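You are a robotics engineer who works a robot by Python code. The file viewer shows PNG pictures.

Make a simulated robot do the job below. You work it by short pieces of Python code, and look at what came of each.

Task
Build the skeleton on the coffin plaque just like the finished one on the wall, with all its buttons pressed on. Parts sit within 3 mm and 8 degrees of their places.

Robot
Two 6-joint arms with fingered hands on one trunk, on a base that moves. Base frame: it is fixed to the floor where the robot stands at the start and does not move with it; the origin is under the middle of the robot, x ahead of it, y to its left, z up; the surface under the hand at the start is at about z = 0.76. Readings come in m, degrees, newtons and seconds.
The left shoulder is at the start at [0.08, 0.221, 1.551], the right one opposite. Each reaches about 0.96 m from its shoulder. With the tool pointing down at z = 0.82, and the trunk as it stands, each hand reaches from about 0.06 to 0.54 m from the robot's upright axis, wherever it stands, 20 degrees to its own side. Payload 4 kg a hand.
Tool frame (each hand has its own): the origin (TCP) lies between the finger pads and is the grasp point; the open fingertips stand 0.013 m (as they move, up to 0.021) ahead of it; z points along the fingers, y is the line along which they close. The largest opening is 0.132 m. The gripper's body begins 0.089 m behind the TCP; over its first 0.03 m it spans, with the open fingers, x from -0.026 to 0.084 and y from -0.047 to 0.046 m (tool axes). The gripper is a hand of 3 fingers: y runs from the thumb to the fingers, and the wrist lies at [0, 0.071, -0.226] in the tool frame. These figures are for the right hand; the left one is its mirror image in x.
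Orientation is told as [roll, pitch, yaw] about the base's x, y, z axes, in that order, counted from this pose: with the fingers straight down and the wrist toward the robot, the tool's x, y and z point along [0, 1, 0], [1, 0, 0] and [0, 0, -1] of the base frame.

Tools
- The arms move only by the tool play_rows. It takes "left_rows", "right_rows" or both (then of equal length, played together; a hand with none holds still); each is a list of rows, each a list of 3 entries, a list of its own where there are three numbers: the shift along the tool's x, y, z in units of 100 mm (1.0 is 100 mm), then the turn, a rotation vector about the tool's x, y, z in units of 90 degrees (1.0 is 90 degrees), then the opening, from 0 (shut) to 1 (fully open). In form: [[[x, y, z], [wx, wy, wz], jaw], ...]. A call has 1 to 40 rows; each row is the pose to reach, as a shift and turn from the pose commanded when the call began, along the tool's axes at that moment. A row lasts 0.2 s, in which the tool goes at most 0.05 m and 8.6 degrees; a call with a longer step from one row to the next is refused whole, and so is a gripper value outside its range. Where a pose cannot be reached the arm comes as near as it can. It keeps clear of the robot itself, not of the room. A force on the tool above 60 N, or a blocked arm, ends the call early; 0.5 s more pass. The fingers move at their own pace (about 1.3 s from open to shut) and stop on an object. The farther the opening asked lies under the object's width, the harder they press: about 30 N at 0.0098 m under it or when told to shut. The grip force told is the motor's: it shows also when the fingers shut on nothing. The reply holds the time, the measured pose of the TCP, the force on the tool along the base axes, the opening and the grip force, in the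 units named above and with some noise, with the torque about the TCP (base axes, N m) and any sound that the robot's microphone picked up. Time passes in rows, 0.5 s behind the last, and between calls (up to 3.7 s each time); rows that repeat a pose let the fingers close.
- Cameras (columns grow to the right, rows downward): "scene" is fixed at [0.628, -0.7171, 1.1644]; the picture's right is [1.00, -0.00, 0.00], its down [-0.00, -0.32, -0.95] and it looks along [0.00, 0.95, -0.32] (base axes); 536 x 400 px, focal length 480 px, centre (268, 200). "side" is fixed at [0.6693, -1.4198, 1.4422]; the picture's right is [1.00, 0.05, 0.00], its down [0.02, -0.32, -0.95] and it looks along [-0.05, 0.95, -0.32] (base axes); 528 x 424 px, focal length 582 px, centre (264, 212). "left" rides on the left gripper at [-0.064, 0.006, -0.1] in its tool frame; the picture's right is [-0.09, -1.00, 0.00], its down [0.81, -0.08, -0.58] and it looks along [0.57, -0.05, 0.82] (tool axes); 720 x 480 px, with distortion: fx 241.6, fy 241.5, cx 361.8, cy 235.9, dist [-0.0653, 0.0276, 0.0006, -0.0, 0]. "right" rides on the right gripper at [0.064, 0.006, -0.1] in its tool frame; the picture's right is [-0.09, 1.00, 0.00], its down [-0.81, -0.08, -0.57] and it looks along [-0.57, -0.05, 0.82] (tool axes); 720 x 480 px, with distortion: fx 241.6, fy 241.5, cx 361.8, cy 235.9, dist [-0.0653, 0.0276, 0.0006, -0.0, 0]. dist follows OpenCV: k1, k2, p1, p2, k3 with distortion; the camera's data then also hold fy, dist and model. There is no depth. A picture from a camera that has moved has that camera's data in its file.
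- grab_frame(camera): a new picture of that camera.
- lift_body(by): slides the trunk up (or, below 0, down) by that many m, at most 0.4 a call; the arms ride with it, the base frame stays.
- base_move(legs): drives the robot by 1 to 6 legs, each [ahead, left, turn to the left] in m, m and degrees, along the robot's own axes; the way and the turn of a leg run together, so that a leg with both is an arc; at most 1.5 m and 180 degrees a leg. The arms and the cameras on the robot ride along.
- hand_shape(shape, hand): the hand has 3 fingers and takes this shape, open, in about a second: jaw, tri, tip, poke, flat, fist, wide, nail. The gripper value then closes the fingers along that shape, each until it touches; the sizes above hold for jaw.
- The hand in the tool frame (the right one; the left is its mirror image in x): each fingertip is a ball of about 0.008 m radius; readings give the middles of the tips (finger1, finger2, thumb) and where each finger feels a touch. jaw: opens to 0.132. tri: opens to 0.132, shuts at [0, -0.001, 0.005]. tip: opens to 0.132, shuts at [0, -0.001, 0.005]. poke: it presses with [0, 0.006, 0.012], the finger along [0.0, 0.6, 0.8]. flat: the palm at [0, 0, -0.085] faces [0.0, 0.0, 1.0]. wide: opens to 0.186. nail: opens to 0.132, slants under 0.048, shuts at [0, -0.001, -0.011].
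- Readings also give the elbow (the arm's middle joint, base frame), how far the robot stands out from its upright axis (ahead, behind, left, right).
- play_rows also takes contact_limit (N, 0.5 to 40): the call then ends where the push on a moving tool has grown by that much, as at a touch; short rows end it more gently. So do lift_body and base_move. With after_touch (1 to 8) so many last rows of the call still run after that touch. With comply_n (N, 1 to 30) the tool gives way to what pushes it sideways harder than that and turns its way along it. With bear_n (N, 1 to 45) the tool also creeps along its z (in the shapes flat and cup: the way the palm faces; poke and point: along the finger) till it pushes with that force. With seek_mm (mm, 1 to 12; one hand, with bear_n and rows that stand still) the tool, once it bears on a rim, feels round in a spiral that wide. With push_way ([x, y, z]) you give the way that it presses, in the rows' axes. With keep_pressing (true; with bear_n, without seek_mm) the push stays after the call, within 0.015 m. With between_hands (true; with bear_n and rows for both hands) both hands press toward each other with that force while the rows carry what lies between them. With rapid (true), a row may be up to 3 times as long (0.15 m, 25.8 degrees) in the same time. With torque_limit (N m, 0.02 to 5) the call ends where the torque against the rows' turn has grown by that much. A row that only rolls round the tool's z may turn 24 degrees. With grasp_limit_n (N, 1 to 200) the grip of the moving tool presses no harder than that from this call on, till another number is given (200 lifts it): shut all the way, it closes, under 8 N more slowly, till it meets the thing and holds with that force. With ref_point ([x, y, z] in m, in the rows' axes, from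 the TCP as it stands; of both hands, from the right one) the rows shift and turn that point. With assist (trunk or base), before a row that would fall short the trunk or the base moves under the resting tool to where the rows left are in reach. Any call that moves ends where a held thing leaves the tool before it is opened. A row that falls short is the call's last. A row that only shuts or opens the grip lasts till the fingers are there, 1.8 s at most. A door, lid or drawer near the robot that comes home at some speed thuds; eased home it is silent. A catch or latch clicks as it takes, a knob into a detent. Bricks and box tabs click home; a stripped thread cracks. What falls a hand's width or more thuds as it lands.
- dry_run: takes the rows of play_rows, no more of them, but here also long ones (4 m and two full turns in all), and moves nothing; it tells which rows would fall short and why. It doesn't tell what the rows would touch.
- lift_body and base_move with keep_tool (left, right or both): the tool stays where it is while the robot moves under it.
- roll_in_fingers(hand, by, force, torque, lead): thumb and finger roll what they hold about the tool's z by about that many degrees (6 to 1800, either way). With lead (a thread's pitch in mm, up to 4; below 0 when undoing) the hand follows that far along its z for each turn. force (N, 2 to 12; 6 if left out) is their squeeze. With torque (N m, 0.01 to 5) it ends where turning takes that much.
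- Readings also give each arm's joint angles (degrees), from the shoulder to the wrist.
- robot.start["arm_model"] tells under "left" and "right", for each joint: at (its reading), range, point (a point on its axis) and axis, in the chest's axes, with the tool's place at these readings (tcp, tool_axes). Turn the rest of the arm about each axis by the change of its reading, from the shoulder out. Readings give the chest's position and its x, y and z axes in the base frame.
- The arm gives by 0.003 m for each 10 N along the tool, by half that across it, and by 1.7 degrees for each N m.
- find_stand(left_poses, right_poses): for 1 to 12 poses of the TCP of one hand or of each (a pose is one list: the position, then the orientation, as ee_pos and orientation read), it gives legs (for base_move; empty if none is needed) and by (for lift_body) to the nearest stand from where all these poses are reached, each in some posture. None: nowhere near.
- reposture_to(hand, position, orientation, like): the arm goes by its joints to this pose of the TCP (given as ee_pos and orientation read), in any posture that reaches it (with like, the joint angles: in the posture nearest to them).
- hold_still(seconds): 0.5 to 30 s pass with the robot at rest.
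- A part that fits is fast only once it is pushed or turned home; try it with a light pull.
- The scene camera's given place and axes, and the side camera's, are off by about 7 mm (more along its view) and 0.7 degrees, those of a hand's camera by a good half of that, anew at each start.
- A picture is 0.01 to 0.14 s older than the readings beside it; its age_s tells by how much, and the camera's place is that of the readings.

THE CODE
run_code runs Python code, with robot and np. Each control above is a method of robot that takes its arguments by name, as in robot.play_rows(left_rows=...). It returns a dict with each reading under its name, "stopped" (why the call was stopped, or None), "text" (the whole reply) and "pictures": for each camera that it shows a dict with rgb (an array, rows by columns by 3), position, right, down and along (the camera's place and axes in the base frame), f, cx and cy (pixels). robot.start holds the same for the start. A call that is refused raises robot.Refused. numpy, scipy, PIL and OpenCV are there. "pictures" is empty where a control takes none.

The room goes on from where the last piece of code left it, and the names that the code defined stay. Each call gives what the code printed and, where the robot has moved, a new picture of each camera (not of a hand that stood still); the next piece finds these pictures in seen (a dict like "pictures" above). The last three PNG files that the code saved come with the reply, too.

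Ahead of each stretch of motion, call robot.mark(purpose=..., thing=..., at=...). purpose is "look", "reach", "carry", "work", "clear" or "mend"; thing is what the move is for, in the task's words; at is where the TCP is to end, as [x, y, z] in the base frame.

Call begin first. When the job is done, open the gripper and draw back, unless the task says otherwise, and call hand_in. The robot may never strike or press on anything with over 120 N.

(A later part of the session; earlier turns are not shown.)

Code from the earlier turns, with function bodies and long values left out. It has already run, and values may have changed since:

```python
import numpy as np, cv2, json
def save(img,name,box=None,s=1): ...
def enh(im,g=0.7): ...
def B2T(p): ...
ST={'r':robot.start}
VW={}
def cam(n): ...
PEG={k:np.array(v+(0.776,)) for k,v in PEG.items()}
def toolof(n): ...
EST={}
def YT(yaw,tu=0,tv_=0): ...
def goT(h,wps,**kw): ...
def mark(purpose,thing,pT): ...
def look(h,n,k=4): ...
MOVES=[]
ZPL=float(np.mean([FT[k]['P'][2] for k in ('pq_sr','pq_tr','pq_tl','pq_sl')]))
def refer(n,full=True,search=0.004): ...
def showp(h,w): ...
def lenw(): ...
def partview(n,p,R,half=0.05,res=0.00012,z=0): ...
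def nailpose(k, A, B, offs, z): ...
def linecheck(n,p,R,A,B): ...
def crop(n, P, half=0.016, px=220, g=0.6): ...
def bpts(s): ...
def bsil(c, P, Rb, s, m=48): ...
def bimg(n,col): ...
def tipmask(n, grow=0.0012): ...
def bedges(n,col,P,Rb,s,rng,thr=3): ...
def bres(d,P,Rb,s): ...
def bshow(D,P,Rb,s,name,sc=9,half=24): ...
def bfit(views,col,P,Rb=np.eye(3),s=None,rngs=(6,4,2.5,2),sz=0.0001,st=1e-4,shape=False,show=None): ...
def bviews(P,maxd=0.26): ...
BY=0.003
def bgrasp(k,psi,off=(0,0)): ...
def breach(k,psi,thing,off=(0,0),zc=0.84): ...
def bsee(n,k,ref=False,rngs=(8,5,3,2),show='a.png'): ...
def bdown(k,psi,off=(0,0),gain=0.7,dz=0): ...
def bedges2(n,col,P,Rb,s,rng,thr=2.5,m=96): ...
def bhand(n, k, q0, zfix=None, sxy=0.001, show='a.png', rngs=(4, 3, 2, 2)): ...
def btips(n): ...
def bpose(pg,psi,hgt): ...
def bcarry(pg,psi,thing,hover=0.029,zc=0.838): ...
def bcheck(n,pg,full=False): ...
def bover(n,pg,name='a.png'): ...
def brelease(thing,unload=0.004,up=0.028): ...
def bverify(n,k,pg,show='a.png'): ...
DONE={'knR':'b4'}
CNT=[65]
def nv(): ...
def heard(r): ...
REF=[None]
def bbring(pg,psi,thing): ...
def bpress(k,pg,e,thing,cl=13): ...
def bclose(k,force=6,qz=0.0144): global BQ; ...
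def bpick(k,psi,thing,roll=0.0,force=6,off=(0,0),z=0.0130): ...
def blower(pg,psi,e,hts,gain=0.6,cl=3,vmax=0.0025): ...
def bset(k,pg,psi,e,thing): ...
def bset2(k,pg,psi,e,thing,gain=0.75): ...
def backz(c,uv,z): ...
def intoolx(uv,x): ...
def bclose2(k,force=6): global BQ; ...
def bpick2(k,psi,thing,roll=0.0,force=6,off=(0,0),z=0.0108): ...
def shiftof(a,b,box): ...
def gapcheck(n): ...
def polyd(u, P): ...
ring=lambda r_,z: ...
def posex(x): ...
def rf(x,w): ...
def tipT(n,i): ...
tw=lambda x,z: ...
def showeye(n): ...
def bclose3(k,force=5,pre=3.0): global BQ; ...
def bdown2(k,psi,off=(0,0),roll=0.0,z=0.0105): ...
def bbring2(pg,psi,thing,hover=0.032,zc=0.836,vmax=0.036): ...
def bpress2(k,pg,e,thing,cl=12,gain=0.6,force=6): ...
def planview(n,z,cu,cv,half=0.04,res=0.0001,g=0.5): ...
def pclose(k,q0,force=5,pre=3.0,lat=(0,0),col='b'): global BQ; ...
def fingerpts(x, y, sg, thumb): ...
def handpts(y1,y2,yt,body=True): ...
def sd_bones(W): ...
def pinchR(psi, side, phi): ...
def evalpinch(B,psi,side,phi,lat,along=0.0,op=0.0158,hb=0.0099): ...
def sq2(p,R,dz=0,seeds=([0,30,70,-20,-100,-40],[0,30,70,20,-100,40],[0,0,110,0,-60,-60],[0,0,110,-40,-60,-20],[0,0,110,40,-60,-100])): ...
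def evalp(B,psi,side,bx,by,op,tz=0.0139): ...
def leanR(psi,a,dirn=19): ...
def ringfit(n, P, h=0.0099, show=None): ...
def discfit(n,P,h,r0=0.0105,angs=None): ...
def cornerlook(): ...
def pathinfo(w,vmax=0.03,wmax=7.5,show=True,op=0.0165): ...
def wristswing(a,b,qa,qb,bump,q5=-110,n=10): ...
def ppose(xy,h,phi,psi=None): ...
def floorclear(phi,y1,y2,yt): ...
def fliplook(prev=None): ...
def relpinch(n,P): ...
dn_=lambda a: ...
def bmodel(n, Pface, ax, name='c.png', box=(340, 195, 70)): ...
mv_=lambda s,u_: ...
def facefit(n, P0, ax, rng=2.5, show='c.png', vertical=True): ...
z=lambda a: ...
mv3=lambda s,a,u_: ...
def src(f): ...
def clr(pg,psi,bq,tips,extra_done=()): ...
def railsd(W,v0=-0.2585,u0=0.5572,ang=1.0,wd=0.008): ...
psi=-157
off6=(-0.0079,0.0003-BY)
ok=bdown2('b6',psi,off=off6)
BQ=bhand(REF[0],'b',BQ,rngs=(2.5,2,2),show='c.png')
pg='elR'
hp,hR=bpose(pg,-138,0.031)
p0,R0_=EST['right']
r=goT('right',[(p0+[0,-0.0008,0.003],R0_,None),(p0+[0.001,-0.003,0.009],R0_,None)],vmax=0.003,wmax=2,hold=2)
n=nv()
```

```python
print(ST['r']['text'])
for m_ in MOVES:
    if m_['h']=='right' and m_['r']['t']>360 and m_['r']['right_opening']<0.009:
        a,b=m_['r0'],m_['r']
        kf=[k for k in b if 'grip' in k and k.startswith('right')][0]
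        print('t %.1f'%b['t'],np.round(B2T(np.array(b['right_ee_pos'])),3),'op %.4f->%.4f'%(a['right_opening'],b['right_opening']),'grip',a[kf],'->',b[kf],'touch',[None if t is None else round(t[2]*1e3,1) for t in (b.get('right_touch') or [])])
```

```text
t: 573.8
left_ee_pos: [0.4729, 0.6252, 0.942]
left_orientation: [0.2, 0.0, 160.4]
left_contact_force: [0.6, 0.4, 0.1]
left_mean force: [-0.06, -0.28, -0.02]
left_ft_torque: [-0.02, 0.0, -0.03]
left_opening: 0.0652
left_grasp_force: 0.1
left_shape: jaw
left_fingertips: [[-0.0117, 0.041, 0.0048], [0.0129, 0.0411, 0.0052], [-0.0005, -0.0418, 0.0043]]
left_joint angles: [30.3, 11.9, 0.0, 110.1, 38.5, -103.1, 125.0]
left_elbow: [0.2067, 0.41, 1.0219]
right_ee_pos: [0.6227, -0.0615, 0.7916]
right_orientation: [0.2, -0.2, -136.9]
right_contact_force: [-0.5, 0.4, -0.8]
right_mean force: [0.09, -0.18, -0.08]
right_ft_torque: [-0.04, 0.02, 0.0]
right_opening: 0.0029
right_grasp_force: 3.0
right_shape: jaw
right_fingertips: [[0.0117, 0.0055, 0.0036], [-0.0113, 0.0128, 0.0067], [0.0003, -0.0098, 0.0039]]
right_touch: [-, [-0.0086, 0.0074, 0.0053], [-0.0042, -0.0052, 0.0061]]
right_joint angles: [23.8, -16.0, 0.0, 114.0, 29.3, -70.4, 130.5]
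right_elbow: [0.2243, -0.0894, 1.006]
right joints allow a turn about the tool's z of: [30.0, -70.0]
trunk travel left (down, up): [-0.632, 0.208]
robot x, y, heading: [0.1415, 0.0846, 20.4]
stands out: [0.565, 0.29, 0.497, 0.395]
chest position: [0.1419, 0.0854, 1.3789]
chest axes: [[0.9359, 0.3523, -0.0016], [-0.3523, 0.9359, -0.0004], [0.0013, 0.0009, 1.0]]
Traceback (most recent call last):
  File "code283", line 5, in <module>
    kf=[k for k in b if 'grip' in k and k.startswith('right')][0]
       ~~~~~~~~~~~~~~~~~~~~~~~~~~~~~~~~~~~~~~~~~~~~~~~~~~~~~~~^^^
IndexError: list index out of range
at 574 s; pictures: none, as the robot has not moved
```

```python
for m_ in MOVES:
    if m_['h']=='right' and m_['r']['t']>300 and m_['r']['right_opening']<0.009:
        a,b=m_['r0'],m_['r']; kf='right_grasp_force'
        print('t %.1f'%b['t'],b['right_shape'],np.round(B2T(np.array(b['right_ee_pos'])),3),'op %.4f->%.4f'%(a['right_opening'],b['right_opening']),'grip',a[kf],'->',b[kf],'touch',[None if t is None else round(t[2]*1e3,1) for t in (b.get('right_touch') or [])],np.round(np.array(b['right_fingertips'])[:,1]*1e3,1))
```

```text
t 305.3 jaw [ 0.613 -0.03   0.82 ] op 0.0038->0.0038 grip 5.5 -> 5.9 touch [5.0, 5.3, 6.4] [  8.9   9.2 -11.1]
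t 307.1 jaw [ 0.611 -0.031  0.814] op 0.0038->0.0042 grip 5.9 -> 6.1 touch [6.0, 5.3, 6.4] [  8.9   9.2 -11.3]
t 309.3 jaw [ 0.612 -0.032  0.809] op 0.0042->0.0043 grip 6.1 -> 6.0 touch [7.0, 6.2, 4.3] [  8.7   9.2 -11.3]
t 311.3 jaw [ 0.613 -0.031  0.809] op 0.0043->0.0055 grip 6.0 -> 6.5 touch [8.2, 7.3, 4.0] [  8.7   9.2 -10.2]
t 324.8 jaw [0.622 0.093 0.821] op 0.0050->0.0061 grip 6.5 -> 4.3 touch [5.0, 6.5, 4.8] [  8.6   7.7 -10.5]
t 326.5 jaw [0.622 0.092 0.811] op 0.0061->0.0066 grip 4.3 -> 4.1 touch [5.0, 4.9, 5.5] [  8.9   7.7 -10.5]
t 328.7 jaw [0.622 0.093 0.809] op 0.0066->0.0056 grip 4.1 -> 5.7 touch [7.7, 8.3, 3.8] [  7.8   6.9 -10.5]
t 343.1 jaw [0.682 0.05  0.82 ] op 0.0024->0.0024 grip 6.1 -> 6.3 touch [6.7, 5.6, 7.4] [10.   9.2 -9.1]
t 343.8 jaw [0.684 0.049 0.82 ] op 0.0024->0.0024 grip 6.3 -> 6.1 touch [7.1, 5.2, 6.8] [10.   9.2 -9.1]
t 345.4 jaw [0.683 0.049 0.811] op 0.0024->0.0024 grip 6.1 -> 5.5 touch [6.1, 6.0, 7.4] [10.   9.2 -9.1]
t 347.4 jaw [0.684 0.05  0.809] op 0.0024->0.0035 grip 5.5 -> 5.6 touch [6.1, 4.8, 8.3] [10.  10.4 -7.9]
t 360.6 jaw [ 0.681 -0.005  0.822] op 0.0046->0.0036 grip 6.3 -> 5.9 touch [4.5, 6.4, 7.2] [10.8  6.6 -9.7]
t 362.3 jaw [ 0.68  -0.005  0.816] op 0.0036->0.0037 grip 5.9 -> 6.3 touch [5.2, 5.1, 7.2] [10.8  6.6 -9.7]
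t 363.0 jaw [ 0.681 -0.006  0.816] op 0.0037->0.0037 grip 6.3 -> 6.1 touch [5.0, 6.3, 7.3] [10.8  6.6 -9.7]
t 364.8 jaw [ 0.682 -0.006  0.812] op 0.0037->0.0036 grip 6.1 -> 6.0 touch [6.2, 5.0, 7.0] [10.8  6.6 -9.3]
t 367.1 jaw [ 0.683 -0.007  0.81 ] op 0.0036->0.0028 grip 6.0 -> 6.3 touch [6.1, 5.3, 6.6] [10.5  6.6 -8.6]
t 381.3 jaw [0.718 0.022 0.822] op 0.0033->0.0034 grip 4.1 -> 4.3 touch [5.9, 4.9, 7.1] [  9.    7.1 -10.9]
t 382.5 jaw [0.717 0.024 0.819] op 0.0034->0.0034 grip 4.3 -> 4.0 touch [5.6, 5.4, 7.4] [  9.    7.1 -10.9]
t 383.4 jaw [0.718 0.023 0.818] op 0.0034->0.0034 grip 4.0 -> 4.4 touch [5.7, 5.3, 6.8] [  9.    7.1 -10.9]
t 385.1 jaw [0.718 0.022 0.811] op 0.0034->0.0034 grip 4.4 -> 4.1 touch [7.5, 5.3, 6.5] [  9.    7.1 -10.9]
t 387.3 jaw [0.718 0.022 0.808] op 0.0034->0.0036 grip 4.1 -> 6.0 touch [7.5, 6.7, 3.6] [  7.3   7.1 -10.1]
t 398.8 jaw [ 0.797 -0.066  0.836] op 0.0020->0.0000 grip 6.2 -> 5.5 touch [] [ 5.2  5.1 -4.6]
t 410.6 jaw [0.853 0.007 0.82 ] op 0.0032->0.0032 grip 6.2 -> 6.4 touch [6.6, 6.0, 6.9] [  8.3   9.6 -10.3]
t 412.2 jaw [0.853 0.006 0.812] op 0.0032->0.0031 grip 6.4 -> 5.2 touch [7.9, 6.1, 7.3] [ 8.1  9.4 -9.1]
t 414.4 jaw [0.854 0.006 0.809] op 0.0031->0.0042 grip 5.2 -> 6.1 touch [7.1, 6.2, 5.0] [ 9.   9.9 -7.3]
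t 428.2 jaw [0.855 0.037 0.821] op 0.0033->0.0000 grip 4.2 -> 5.9 touch [] [ 3.9  2.5 -5.9]
t 446.9 jaw [0.785 0.063 0.822] op 0.0037->0.0004 grip 4.3 -> 3.4 touch [6.1, 6.3, 7.3] [  9.2   6.8 -11.8]
t 447.8 jaw [0.784 0.064 0.817] op 0.0004->0.0024 grip 3.4 -> 3.6 touch [5.6, 6.1, 7.0] [ 10.1   6.8 -10.4]
t 449.4 jaw [0.782 0.064 0.815] op 0.0024->0.0024 grip 3.6 -> 5.0 touch [6.8, 6.4, 6.0] [ 10.1   6.8 -10.8]
t 451.3 jaw [0.785 0.064 0.813] op 0.0024->0.0009 grip 5.0 -> 5.3 touch [11.4, 8.0, 6.6] [ 7.1  4.2 -8.1]
t 463.0 jaw [ 0.627 -0.189  0.787] op 0.0062->0.0057 grip 5.5 -> 3.2 touch [5.7, None, 6.3] [ 14.3   5.9 -11.1]
t 466.4 jaw [0.762 0.116 0.824] op 0.0057->0.0058 grip 3.2 -> 2.6 touch [5.4, None, 6.5] [ 12.6   5.9 -11.1]
t 467.6 jaw [0.763 0.117 0.816] op 0.0058->0.0058 grip 2.6 -> 2.8 touch [5.4, None, 5.0] [ 12.6   5.9 -11.1]
t 469.0 jaw [0.766 0.116 0.81 ] op 0.0058->0.0058 grip 2.8 -> 3.5 touch [5.8, None, 6.0] [ 12.6   5.9 -11.1]
t 471.0 jaw [0.763 0.117 0.809] op 0.0058->0.0063 grip 3.5 -> 6.2 touch [9.9, None, 3.9] [13.   4.  -9.9]
t 485.1 jaw [ 0.798 -0.081  0.793] op 0.0039->0.0041 grip 3.3 -> 3.6 touch [5.4, None, 3.8] [ 11.4   6.3 -10.3]
t 500.9 jaw [ 0.746 -0.348  0.796] op 0.0062->0.0067 grip 4.9 -> 5.1 touch [None, 4.1, 4.2] [  5.6  12.1 -12.1]
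t 503.4 jaw [ 0.735 -0.343  0.784] op 0.0067->0.0068 grip 5.1 -> 4.7 touch [None, 4.8, 4.6] [  5.6  12.1 -12.1]
t 504.8 jaw [ 0.735 -0.344  0.788] op 0.0068->0.0049 grip 4.7 -> 2.8 touch [None, 5.0, 3.7] [  6.5  12.1 -13.1]
t 514.2 jaw [ 0.758 -0.355  0.789] op 0.0090->0.0089 grip 5.0 -> 4.4 touch [None, 3.3, 1.3] [  7.9  11.7 -12.3]
t 517.0 jaw [ 0.753 -0.351  0.79 ] op 0.0089->0.0089 grip 4.4 -> 4.8 touch [None, 3.5, 2.4] [  7.9  11.7 -12.3]
t 518.8 jaw [ 0.752 -0.352  0.786] op 0.0089->0.0089 grip 4.8 -> 5.3 touch [None, 2.8, 2.0] [  7.9  11.7 -12.3]
t 531.9 jaw [ 0.754 -0.354  0.789] op 0.0036->0.0053 grip 4.8 -> 2.1 touch [None, 6.2, 5.1] [  5.9  11.5 -12.3]
t 533.9 jaw [ 0.762 -0.358  0.784] op 0.0053->0.0055 grip 2.1 -> 3.2 touch [None, 6.0, 4.6] [  5.9  11.4 -12.3]
t 535.3 jaw [ 0.764 -0.359  0.782] op 0.0055->0.0032 grip 3.2 -> 4.2 touch [None, 9.0, 6.1] [  5.9  12.  -11.5]
t 545.6 jaw [ 0.764 -0.358  0.788] op 0.0099->0.0084 grip 4.9 -> 5.0 touch [None, 4.5, 4.0] [  4.   12.3 -12.2]
t 547.2 jaw [ 0.767 -0.358  0.783] op 0.0084->0.0083 grip 5.0 -> 4.5 touch [None, 6.2, 3.6] [  4.   11.1 -12.2]
t 557.0 jaw [ 0.773 -0.015  0.819] op 0.0036->0.0034 grip 4.9 -> 5.1 touch [7.3, None, 6.6] [ 12.4   4.  -10.8]
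t 557.7 jaw [ 0.775 -0.014  0.818] op 0.0034->0.0034 grip 5.1 -> 5.1 touch [7.3, None, 7.1] [ 12.4   4.  -10.8]
t 558.6 jaw [ 0.775 -0.015  0.817] op 0.0034->0.0034 grip 5.1 -> 5.1 touch [7.2, None, 7.5] [ 12.4   4.  -10.8]
t 560.0 jaw [ 0.776 -0.015  0.812] op 0.0034->0.0034 grip 5.1 -> 5.2 touch [6.7, None, 6.8] [ 12.4   4.  -10.8]
t 562.4 jaw [ 0.776 -0.015  0.81 ] op 0.0034->0.0036 grip 5.2 -> 5.9 touch [5.9, None, 4.3] [12.4  2.8 -8.7]
t 573.8 jaw [ 0.562 -0.275  0.792] op 0.0042->0.0029 grip 4.5 -> 3.0 touch [None, 5.3, 6.1] [ 5.5 12.8 -9.8]
at 574 s; pictures: none, as the robot has not moved
```

```python
BQ=np.array([-0.0080,0.0009,0.0141]); REF[0]=n
psi=-138
hp,hR=bpose(pg,psi,0.032); p0,R0_=EST['right']; d=hp-p0; d[2]=0; d/=np.linalg.norm(d)
w=[(np.r_[(p0+0.012*d)[:2],0.808],R0_,None),(np.r_[(p0+0.10*d)[:2],0.826],YT(-150),None),(np.r_[(hp-0.03*d)[:2],0.829],hR,None),(hp,hR,None)]
m,o=pathinfo(w,vmax=0.026,wmax=5,show=False,op=0.012); print(m,o.min(0),o.max(0))
assert m>5 and o[:,0].min()>4
r=goT('right',w,vmax=0.026,wmax=5,hold=2); print(heard(r),r.get('right_touch'),r['right_fingertips'])
n=nv(); e=bcheck(n,pg); bover(n,pg,'b.png'); q=bhand(n,'b',BQ,show='c.png',rngs=(2.5,2,2))
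save(np.hstack([cv2.resize(enh(cam(m_)['rgb'][200:260,345:405],0.45),None,fx=10,fy=10,interpolation=cv2.INTER_CUBIC) for m_ in (REF[0],n)]),'a.png')
```

```text
right rows 14 unreached 0 margin 27.5 max joint step 4 end q [ -9  14  86  22 -67 145]
27.47515320618305 [11.30894818  5.10470273  0.61634727] [184.62282831  36.54720162   0.82095885]
right rows 16 unreached 0 margin 27.5 max joint step 4 end q [ -9  14  86  22 -67 145]
right T [ 0.7592 -0.0678  0.8245] rpyT [  -0.1    0.1 -138. ] F [0.4, 1.0, 0.5] op 0.0029 grip 3.6 q [ -9  14  87  22 -67 145]
t 577.1 stopped: None
[] [None, [-0.0087, 0.0078, 0.0068], [-0.0034, -0.0046, 0.0057]] [[0.0117, 0.0055, 0.0036], [-0.0113, 0.0128, 0.0067], [0.0003, -0.0098, 0.0039]]
  V165 1 pts rms 0.13 worst pq_tr 0.1; 15 line pts rms 0.09 e [-0.   -0.01 -0.01] [ 0.   0.2 -0.3]
button bottom minus peg [-0.2  1.4 32.5] tips say [-1.3  4.6]
b in hand [-8.   0.8 14.1] n 4 sd [0.26 0.3 ] med 0.05
at 577 s; pictures: scene, right, side, b.png, c.png, a.png
```

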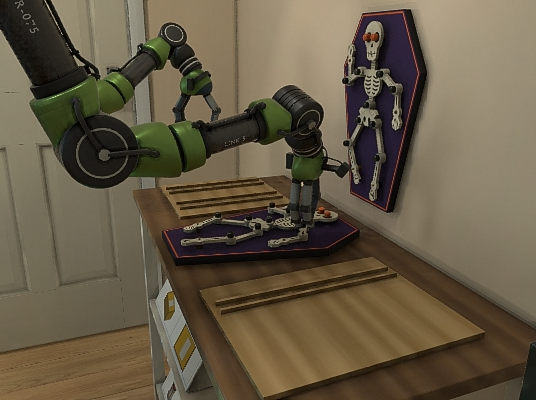

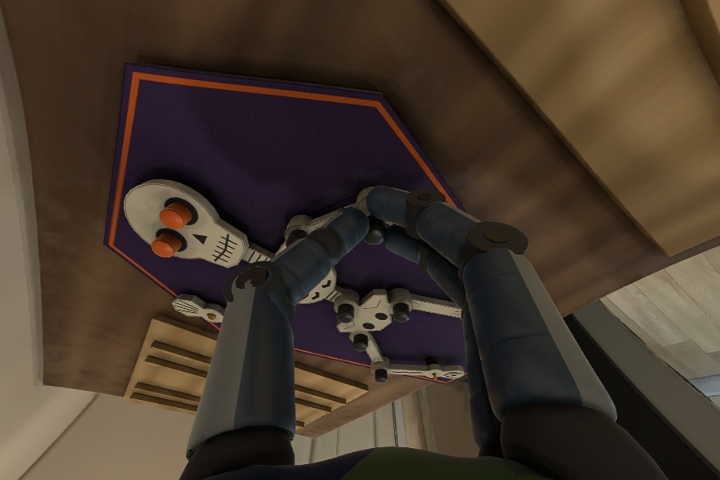

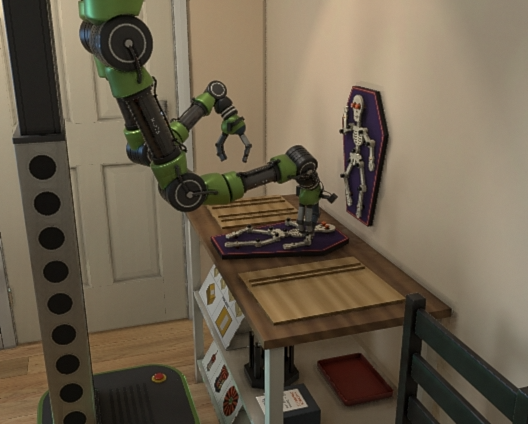

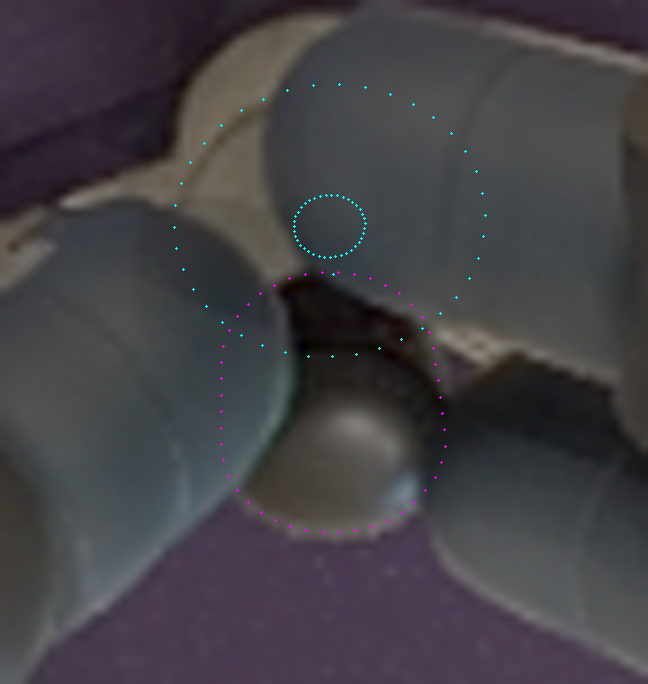

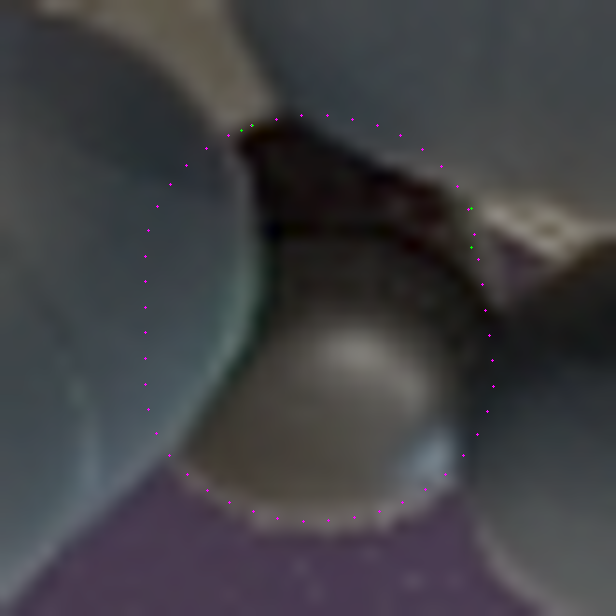

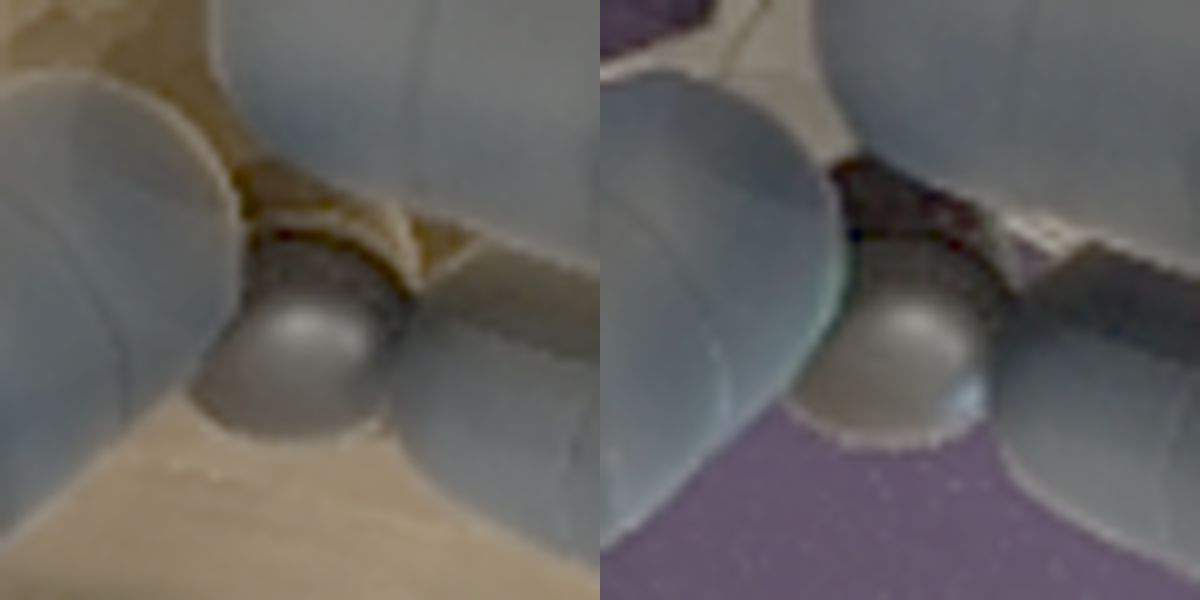

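```python
BQ=np.array([-0.0081,0.0008,0.0141]); tp,tR=EST['right']; e=tp+tR@BQ-np.r_[PEG[pg][:2],ZPL]; print(np.round(e*1e3,1))
r=blower(pg,psi,e,[0.028,0.0256],gain=0.75,cl=2.5,vmax=0.004); print(heard(r),r.get('right_touch'),r['right_fingertips'])
n=nv(); e=bcheck(n,pg); bover(n,pg,'b.png'); q=bhand(n,'b',BQ,show='c.png',rngs=(2,2))
for k_ in ('eyeR','eyeL'):
    f=bfit([n],'o',np.r_[PEG[k_][:2],ZPL+0.0174],rngs=(3,2,2)); print(k_,np.round((f[0]-np.r_[PEG[k_][:2],ZPL])*1e3,1),f[3])
```

```text
[-0.2  1.5 32.5]
right rows 5 unreached 0 margin 27.2 max joint step 1 end q [ -9  14  85  22 -66 144]
right T [ 0.7608 -0.069   0.8182] rpyT [  -0.1    0.1 -138. ] F [0.2, -0.3, 0.1] op 0.0029 grip 3.4 q [ -9  14  86  23 -66 144]
t 578.6 stopped: None
[] [None, [-0.008, 0.0078, 0.0076], [-0.0045, -0.0044, 0.0052]] [[0.0117, 0.0055, 0.0036], [-0.0113, 0.0128, 0.0067], [0.0003, -0.0098, 0.0039]]
  V166 1 pts rms 0.30 worst pq_tr 0.3; 14 line pts rms 0.10 e [-0.02 -0.02  0.04] [0.  0.2 0.2]
button bottom minus peg [ 0.5 -0.2 25.6] tips say [-1.3  4.6]
b in hand [-8.   0.8 14.1] n 11 sd [0.21 0.14] med 0.06
eyeR [-0.3  0.1 17.4] {'n': [45], 'med': 0.27, 'sd': [0.12, 0.17, 0.1]}
eyeL [-0.5  0.7 17.4] {'n': [44], 'med': 0.3, 'sd': [0.13, 0.21, 0.1]}
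at 579 s; pictures: scene, right, side, b.png, c.png
```

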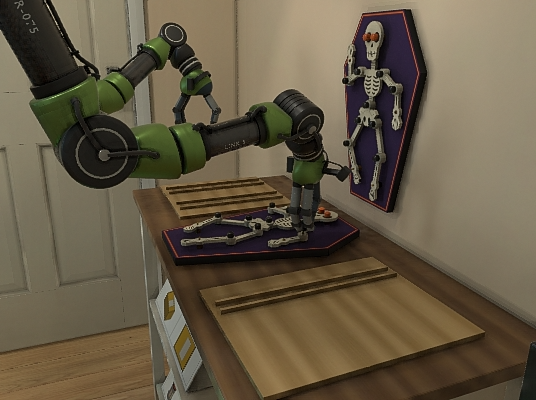

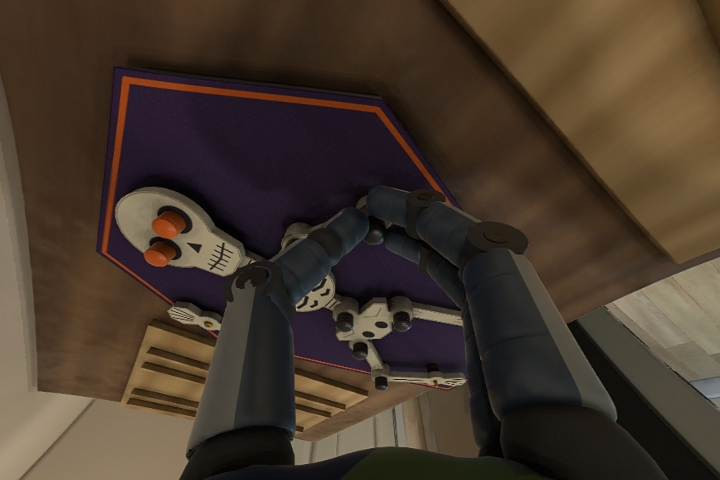

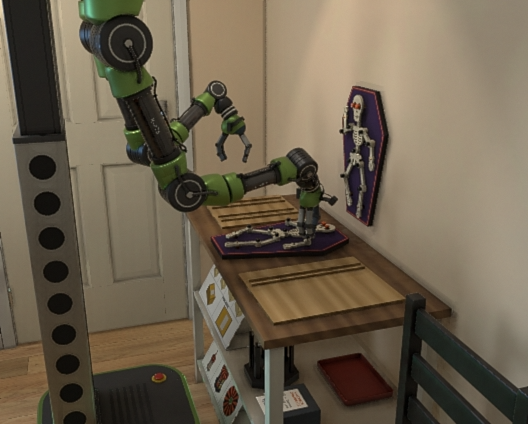

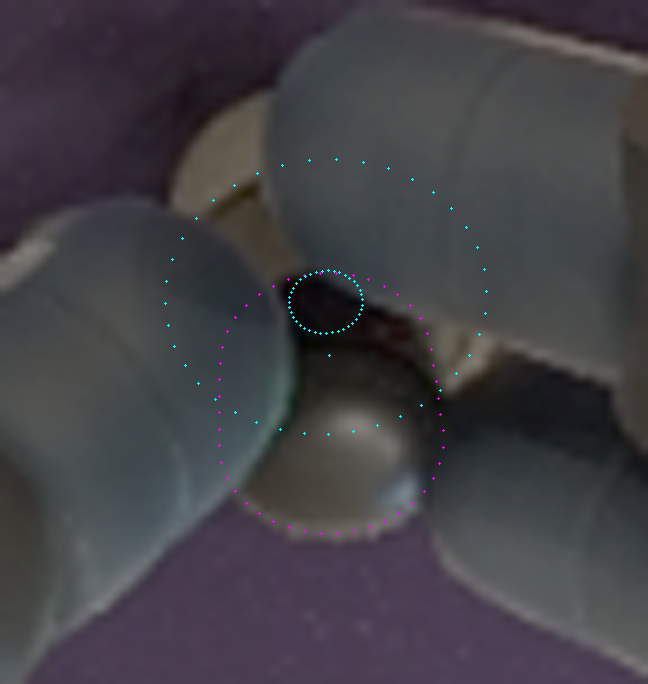

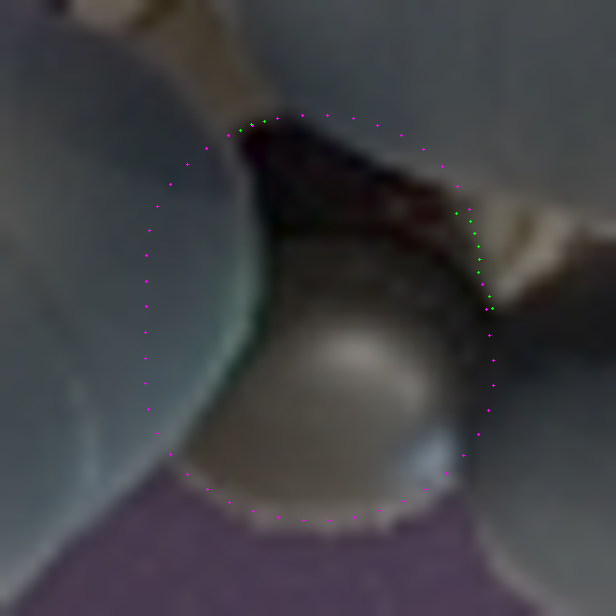

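```python
r=blower(pg,psi,e,[0.0243,0.018],gain=0.9,cl=3); print(heard(r),r.get('right_touch'),r['right_fingertips'])
n=nv(); e=bcheck(n,pg); bover(n,pg,'b.png'); q=bhand(n,'b',BQ,show='c.png',rngs=(2,2))
save(np.hstack([cv2.resize(enh(cam(m_)['rgb'][200:260,345:405],0.45),None,fx=10,fy=10,interpolation=cv2.INTER_CUBIC) for m_ in ('V166',n)]),'a.png')
```

```text
right rows 7 unreached 0 margin 27.8 max joint step 1 end q [ -9  14  84  23 -65 144]
right T [ 0.7609 -0.0704  0.8099] rpyT [  -0.1    0.1 -138. ] F [0.0, 0.0, -0.1] op 0.0029 grip 3.1 q [ -9  14  85  23 -65 144]
t 580.2 stopped: None
[] [None, [-0.01, 0.0082, 0.007], [-0.0037, -0.0056, 0.007]] [[0.0117, 0.0055, 0.0036], [-0.0113, 0.0128, 0.0067], [0.0003, -0.0098, 0.0039]]
  V167 1 pts rms 0.13 worst pq_tr 0.1; 14 line pts rms 0.10 e [-0.    0.01 -0.02] [-0.2  0.4  0.1]
button bottom minus peg [ 0.5 -0.1 18.5] tips say [-1.3  4.6]
b in hand [-8.8  0.7 14.1] n 12 sd [0.25 0.15] med 0.13
at 580 s; pictures: scene, right, side, b.png, c.png, a.png
```

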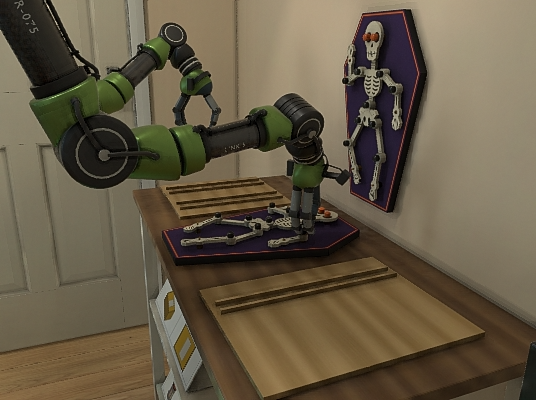

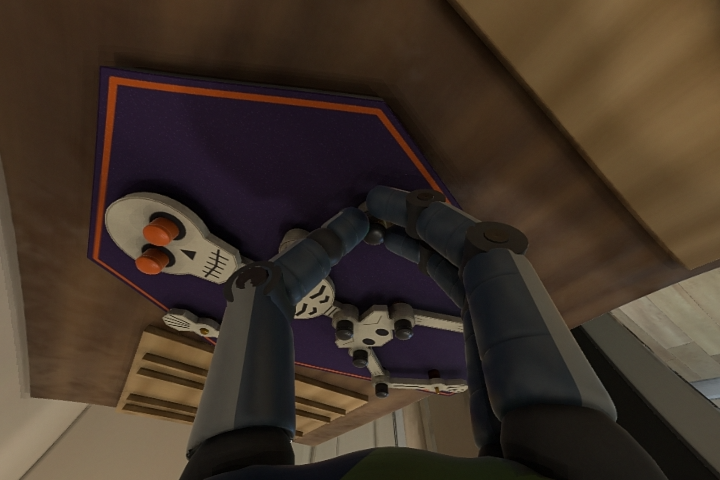

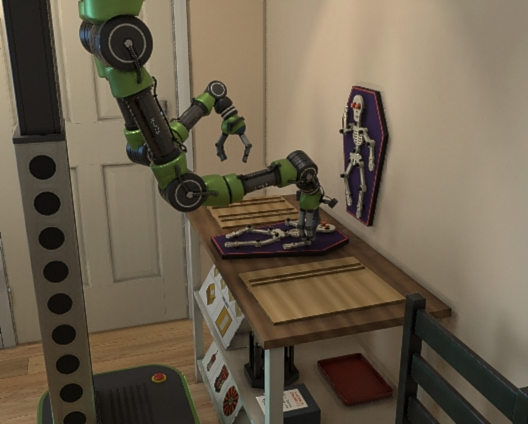

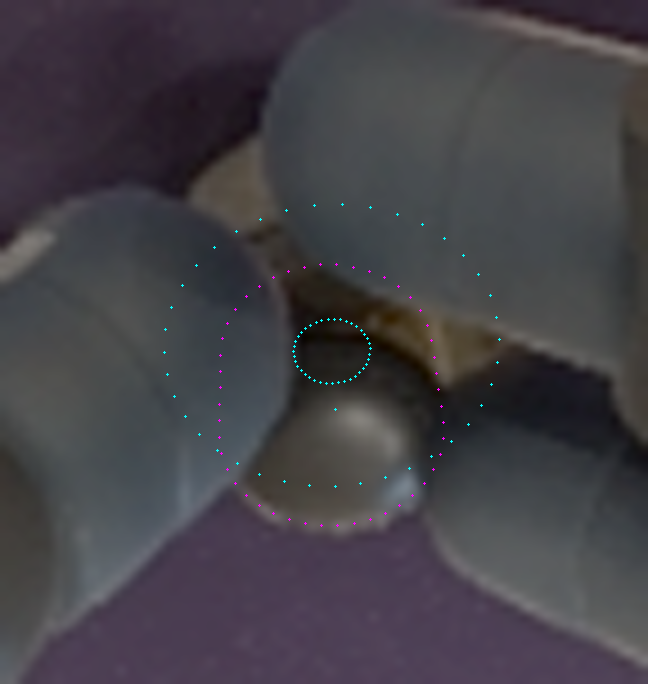

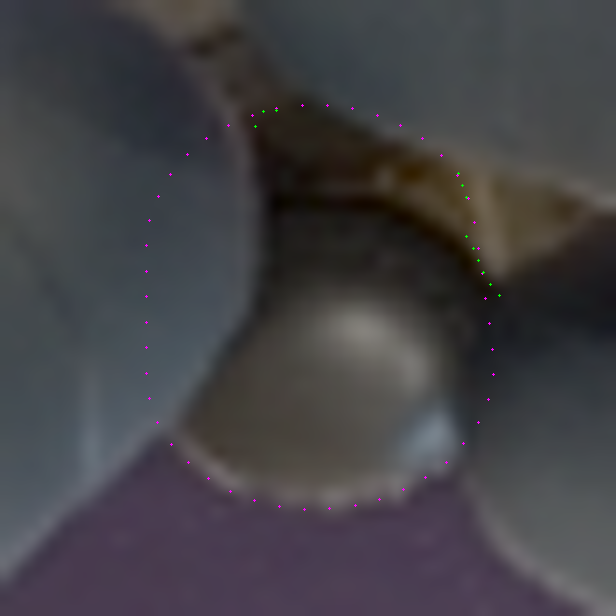

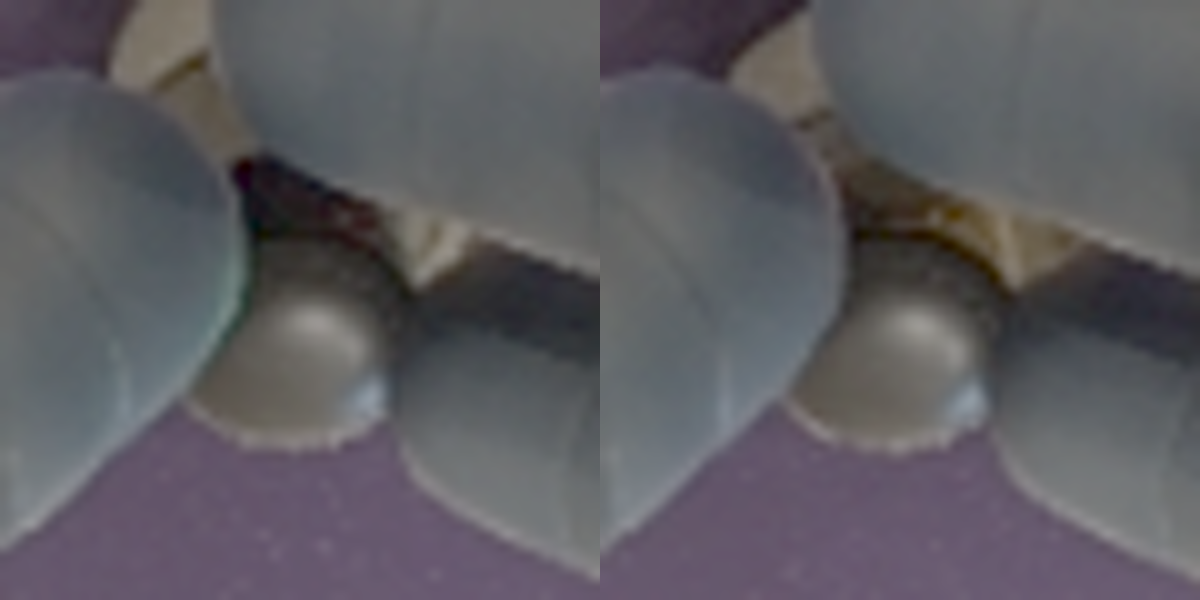

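```python
ok=bpress2('b6',pg,e,'black button',gain=0.3); print(ok,DONE)
```

```text
right rows 9 unreached 0 margin 28.2 max joint step 1 end q [ -9  14  83  23 -64 143]
right T [ 0.7611 -0.0697  0.8073] rpyT [  -0.1    0.2 -138. ] F [-0.7, -1.4, 9.2] op 0.004 grip 6.0 q [ -9  14  84  23 -64 143]
t 582.1 stopped: None
['heard: snap'] [-1.0, -1.3, 8.44] [None, [-0.0101, 0.0087, 0.0054], [-0.0048, -0.0044, 0.0039]]
right T [ 0.7612 -0.0711  0.8335] rpyT [  -0.1    0.1 -138. ] F [-0.2, -0.3, -0.7] op 0.0173 grip 0.0 q [ -9  14  89  22 -69 145]
t 584.1 stopped: None
[]
  V168 1 pts rms 0.16 worst pq_tr 0.2; 14 line pts rms 0.09 e [-0.03 -0.01  0.02] [-0.1  0.3  0.5]
elR button (height fixed) minus peg [-0.5  0.5 17.4] {'n': [44], 'med': 0.19, 'sd': [0.12, 0.12, 0.1]}
True {'knR': 'b4', 'knL': 'b7', 'hipL': 'b9', 'hipR': 'b8', 'waist': 'b3', 'eyeR': 'o1', 'eyeL': 'o2', 'shL': 'b2', 'elL': 'b5', 'shR': 'b1', 'elR': 'b6'}
at 584 s; pictures: scene, right, side, a.png
```

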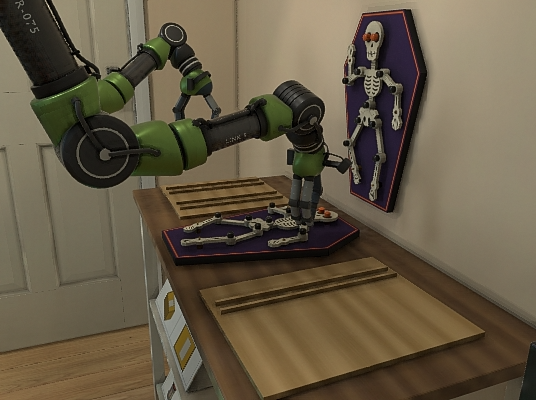

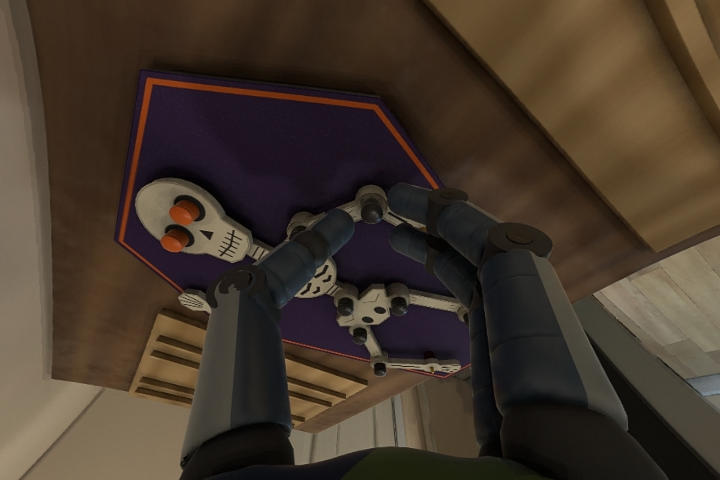

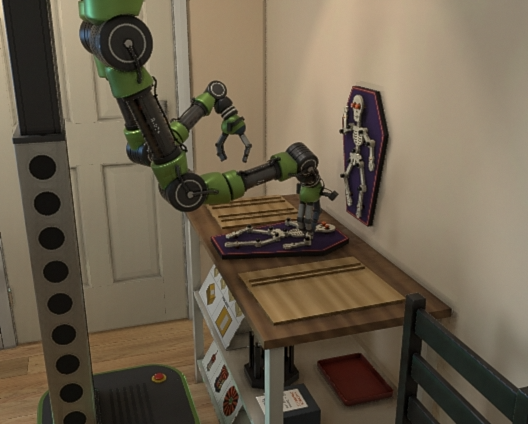

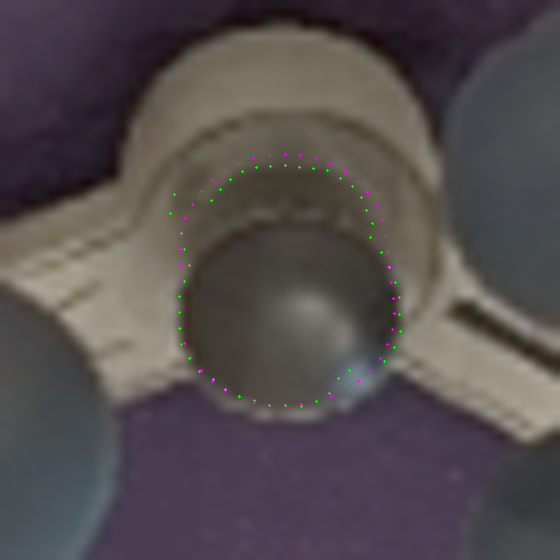

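```python
C_,R_,i_=handpts(0.061,0.061,-0.062,body=False)
Pp=np.array([np.r_[p[:2],ZPL+0.022] for p in PEG.values()]+[[0.885,0.022,0.79],[0.52,-0.015,0.79],[0.54,0.045,0.79],[0.83,0.118,0.79],[0.68,-0.07,0.79]])
best=[]
for psi_ in (-125,-135,-145):
  for u_ in (0.60,0.63,0.66,0.69):
    for v_ in (-0.16,-0.12,-0.08,-0.04):
      for z_ in (0.92,0.95):
        Rt=YT(psi_); p=np.array([u_,v_,z_]); cp=p+Rt@[0.064,0.006,-0.1]; W=p+C_@Rt.T
        D=Pp-cp; D/=np.linalg.norm(D,axis=1)[:,None]
        t_=(W-cp)@D.T; dist=np.sqrt(np.maximum(((W-cp)**2).sum(1)[:,None]-t_**2,0))-R_[:,None]
        cl_=np.where(t_>0,dist,1).min(0)
        loc=D@Rt; xs=loc@[-0.09,1,0]/(loc@[-0.57,-0.05,0.82]); ys=loc@[-0.81,-0.08,-0.57]/(loc@[-0.57,-0.05,0.82])
        inside=(np.abs(xs)<1.4)&(ys>-0.92)&(ys<0.8)
        best.append((int(((cl_>0.004)&inside).sum()),round(float(cl_.min()*1e3),1),psi_,u_,v_,z_))
best.sort(reverse=True)
for b in best[:14]: print(b,sq2(np.array(b[3:]),YT(b[2])))
```

```text
(20, 14.3, -135, 0.66, -0.04, 0.95) [-15, 7, 118, 19, -89, 156] m16
(20, 12.7, -135, 0.66, -0.04, 0.92) [-15, 4, 115, 19, -84, 154] m18
(20, 11.7, -145, 0.63, -0.04, 0.95) [-18, 2, 124, 11, -87, 167] m5
(20, 11.2, -125, 0.69, -0.08, 0.95) [-7, 11, 113, 28, -94, 142] m21
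(20, 9.9, -145, 0.63, -0.04, 0.92) [-18, 0, 121, 11, -82, 166] m6
(20, 9.1, -125, 0.69, -0.08, 0.92) [-7, 9, 110, 28, -89, 140] m26
(20, 8.3, -135, 0.66, -0.08, 0.95) [-9, 5, 120, 22, -91, 152] m20
(20, 6.4, -135, 0.63, -0.08, 0.95) [-10, 1, 125, 21, -91, 153] m19
(20, 6.0, -135, 0.66, -0.08, 0.92) [-9, 3, 117, 22, -86, 150] m22
(20, 4.2, -145, 0.63, -0.08, 0.95) [-12, 0, 126, 14, -89, 162] m10
(20, 4.1, -125, 0.69, -0.12, 0.95) [-2, 10, 114, 31, -96, 138] m19
(19, 17.8, -145, 0.6, -0.04, 0.95) [-20, -2, 129, 9, -87, 168] m4
(19, 15.2, -125, 0.69, -0.04, 0.95) [-13, 12, 112, 26, -91, 146] m24
(19, 13.4, -125, 0.69, -0.04, 0.92) [-13, 10, 109, 26, -87, 144] m28
at 584 s; pictures: none, as the robot has not moved
```

```python
p0,R0_=EST['right']; t=np.array([0.655,-0.065,0.945]); Rt=YT(-135)
w=[(p0+[-0.008,0,0.03],R0_,0.25),(t,Rt,0.85)]
m,o=pathinfo(w,vmax=0.025,wmax=5,show=False,op=0.03); print(m,o.min(0))
mark('clear','skeleton',t)
r=goT('right',w,vmax=0.025,wmax=5,hold=2); print(heard(r),r['right_opening'])
n=nv(); look('right',n,8); refer(n,full=False); FIN=n
save(cv2.resize(enh(cam(n)['rgb'],0.7),None,fx=2,fy=2,interpolation=cv2.INTER_CUBIC),'a.png')
save(planview(n,ZPL+0.015,0.70,0.022,half=0.2,res=0.0004,g=0.7),'b.png')
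```

```text
right rows 9 unreached 0 margin 18.9 max joint step 5 end q [-12   5 120  21 -89 153]
18.851083583802847 [27.62304054 47.0231442   0.71963961]
right rows 11 unreached 0 margin 18.9 max joint step 5 end q [-12   5 120  21 -89 153]
right T [ 0.657  -0.0645  0.944 ] rpyT [  -0.2   -0.1 -135. ] F [-0.3, -0.6, -0.2] op 0.1122 grip 0.1 q [-11   5 120  21 -90 153]
t 586.4 stopped: None
[] 0.1122
  V169 3 pts rms 0.20 worst pq_sl 0.3; 13 line pts rms 0.08 e [-0.   -0.04 -0.01] [ 0.   0.2 -0.3]
at 586 s; pictures: scene, right, side, a.png, b.png
```

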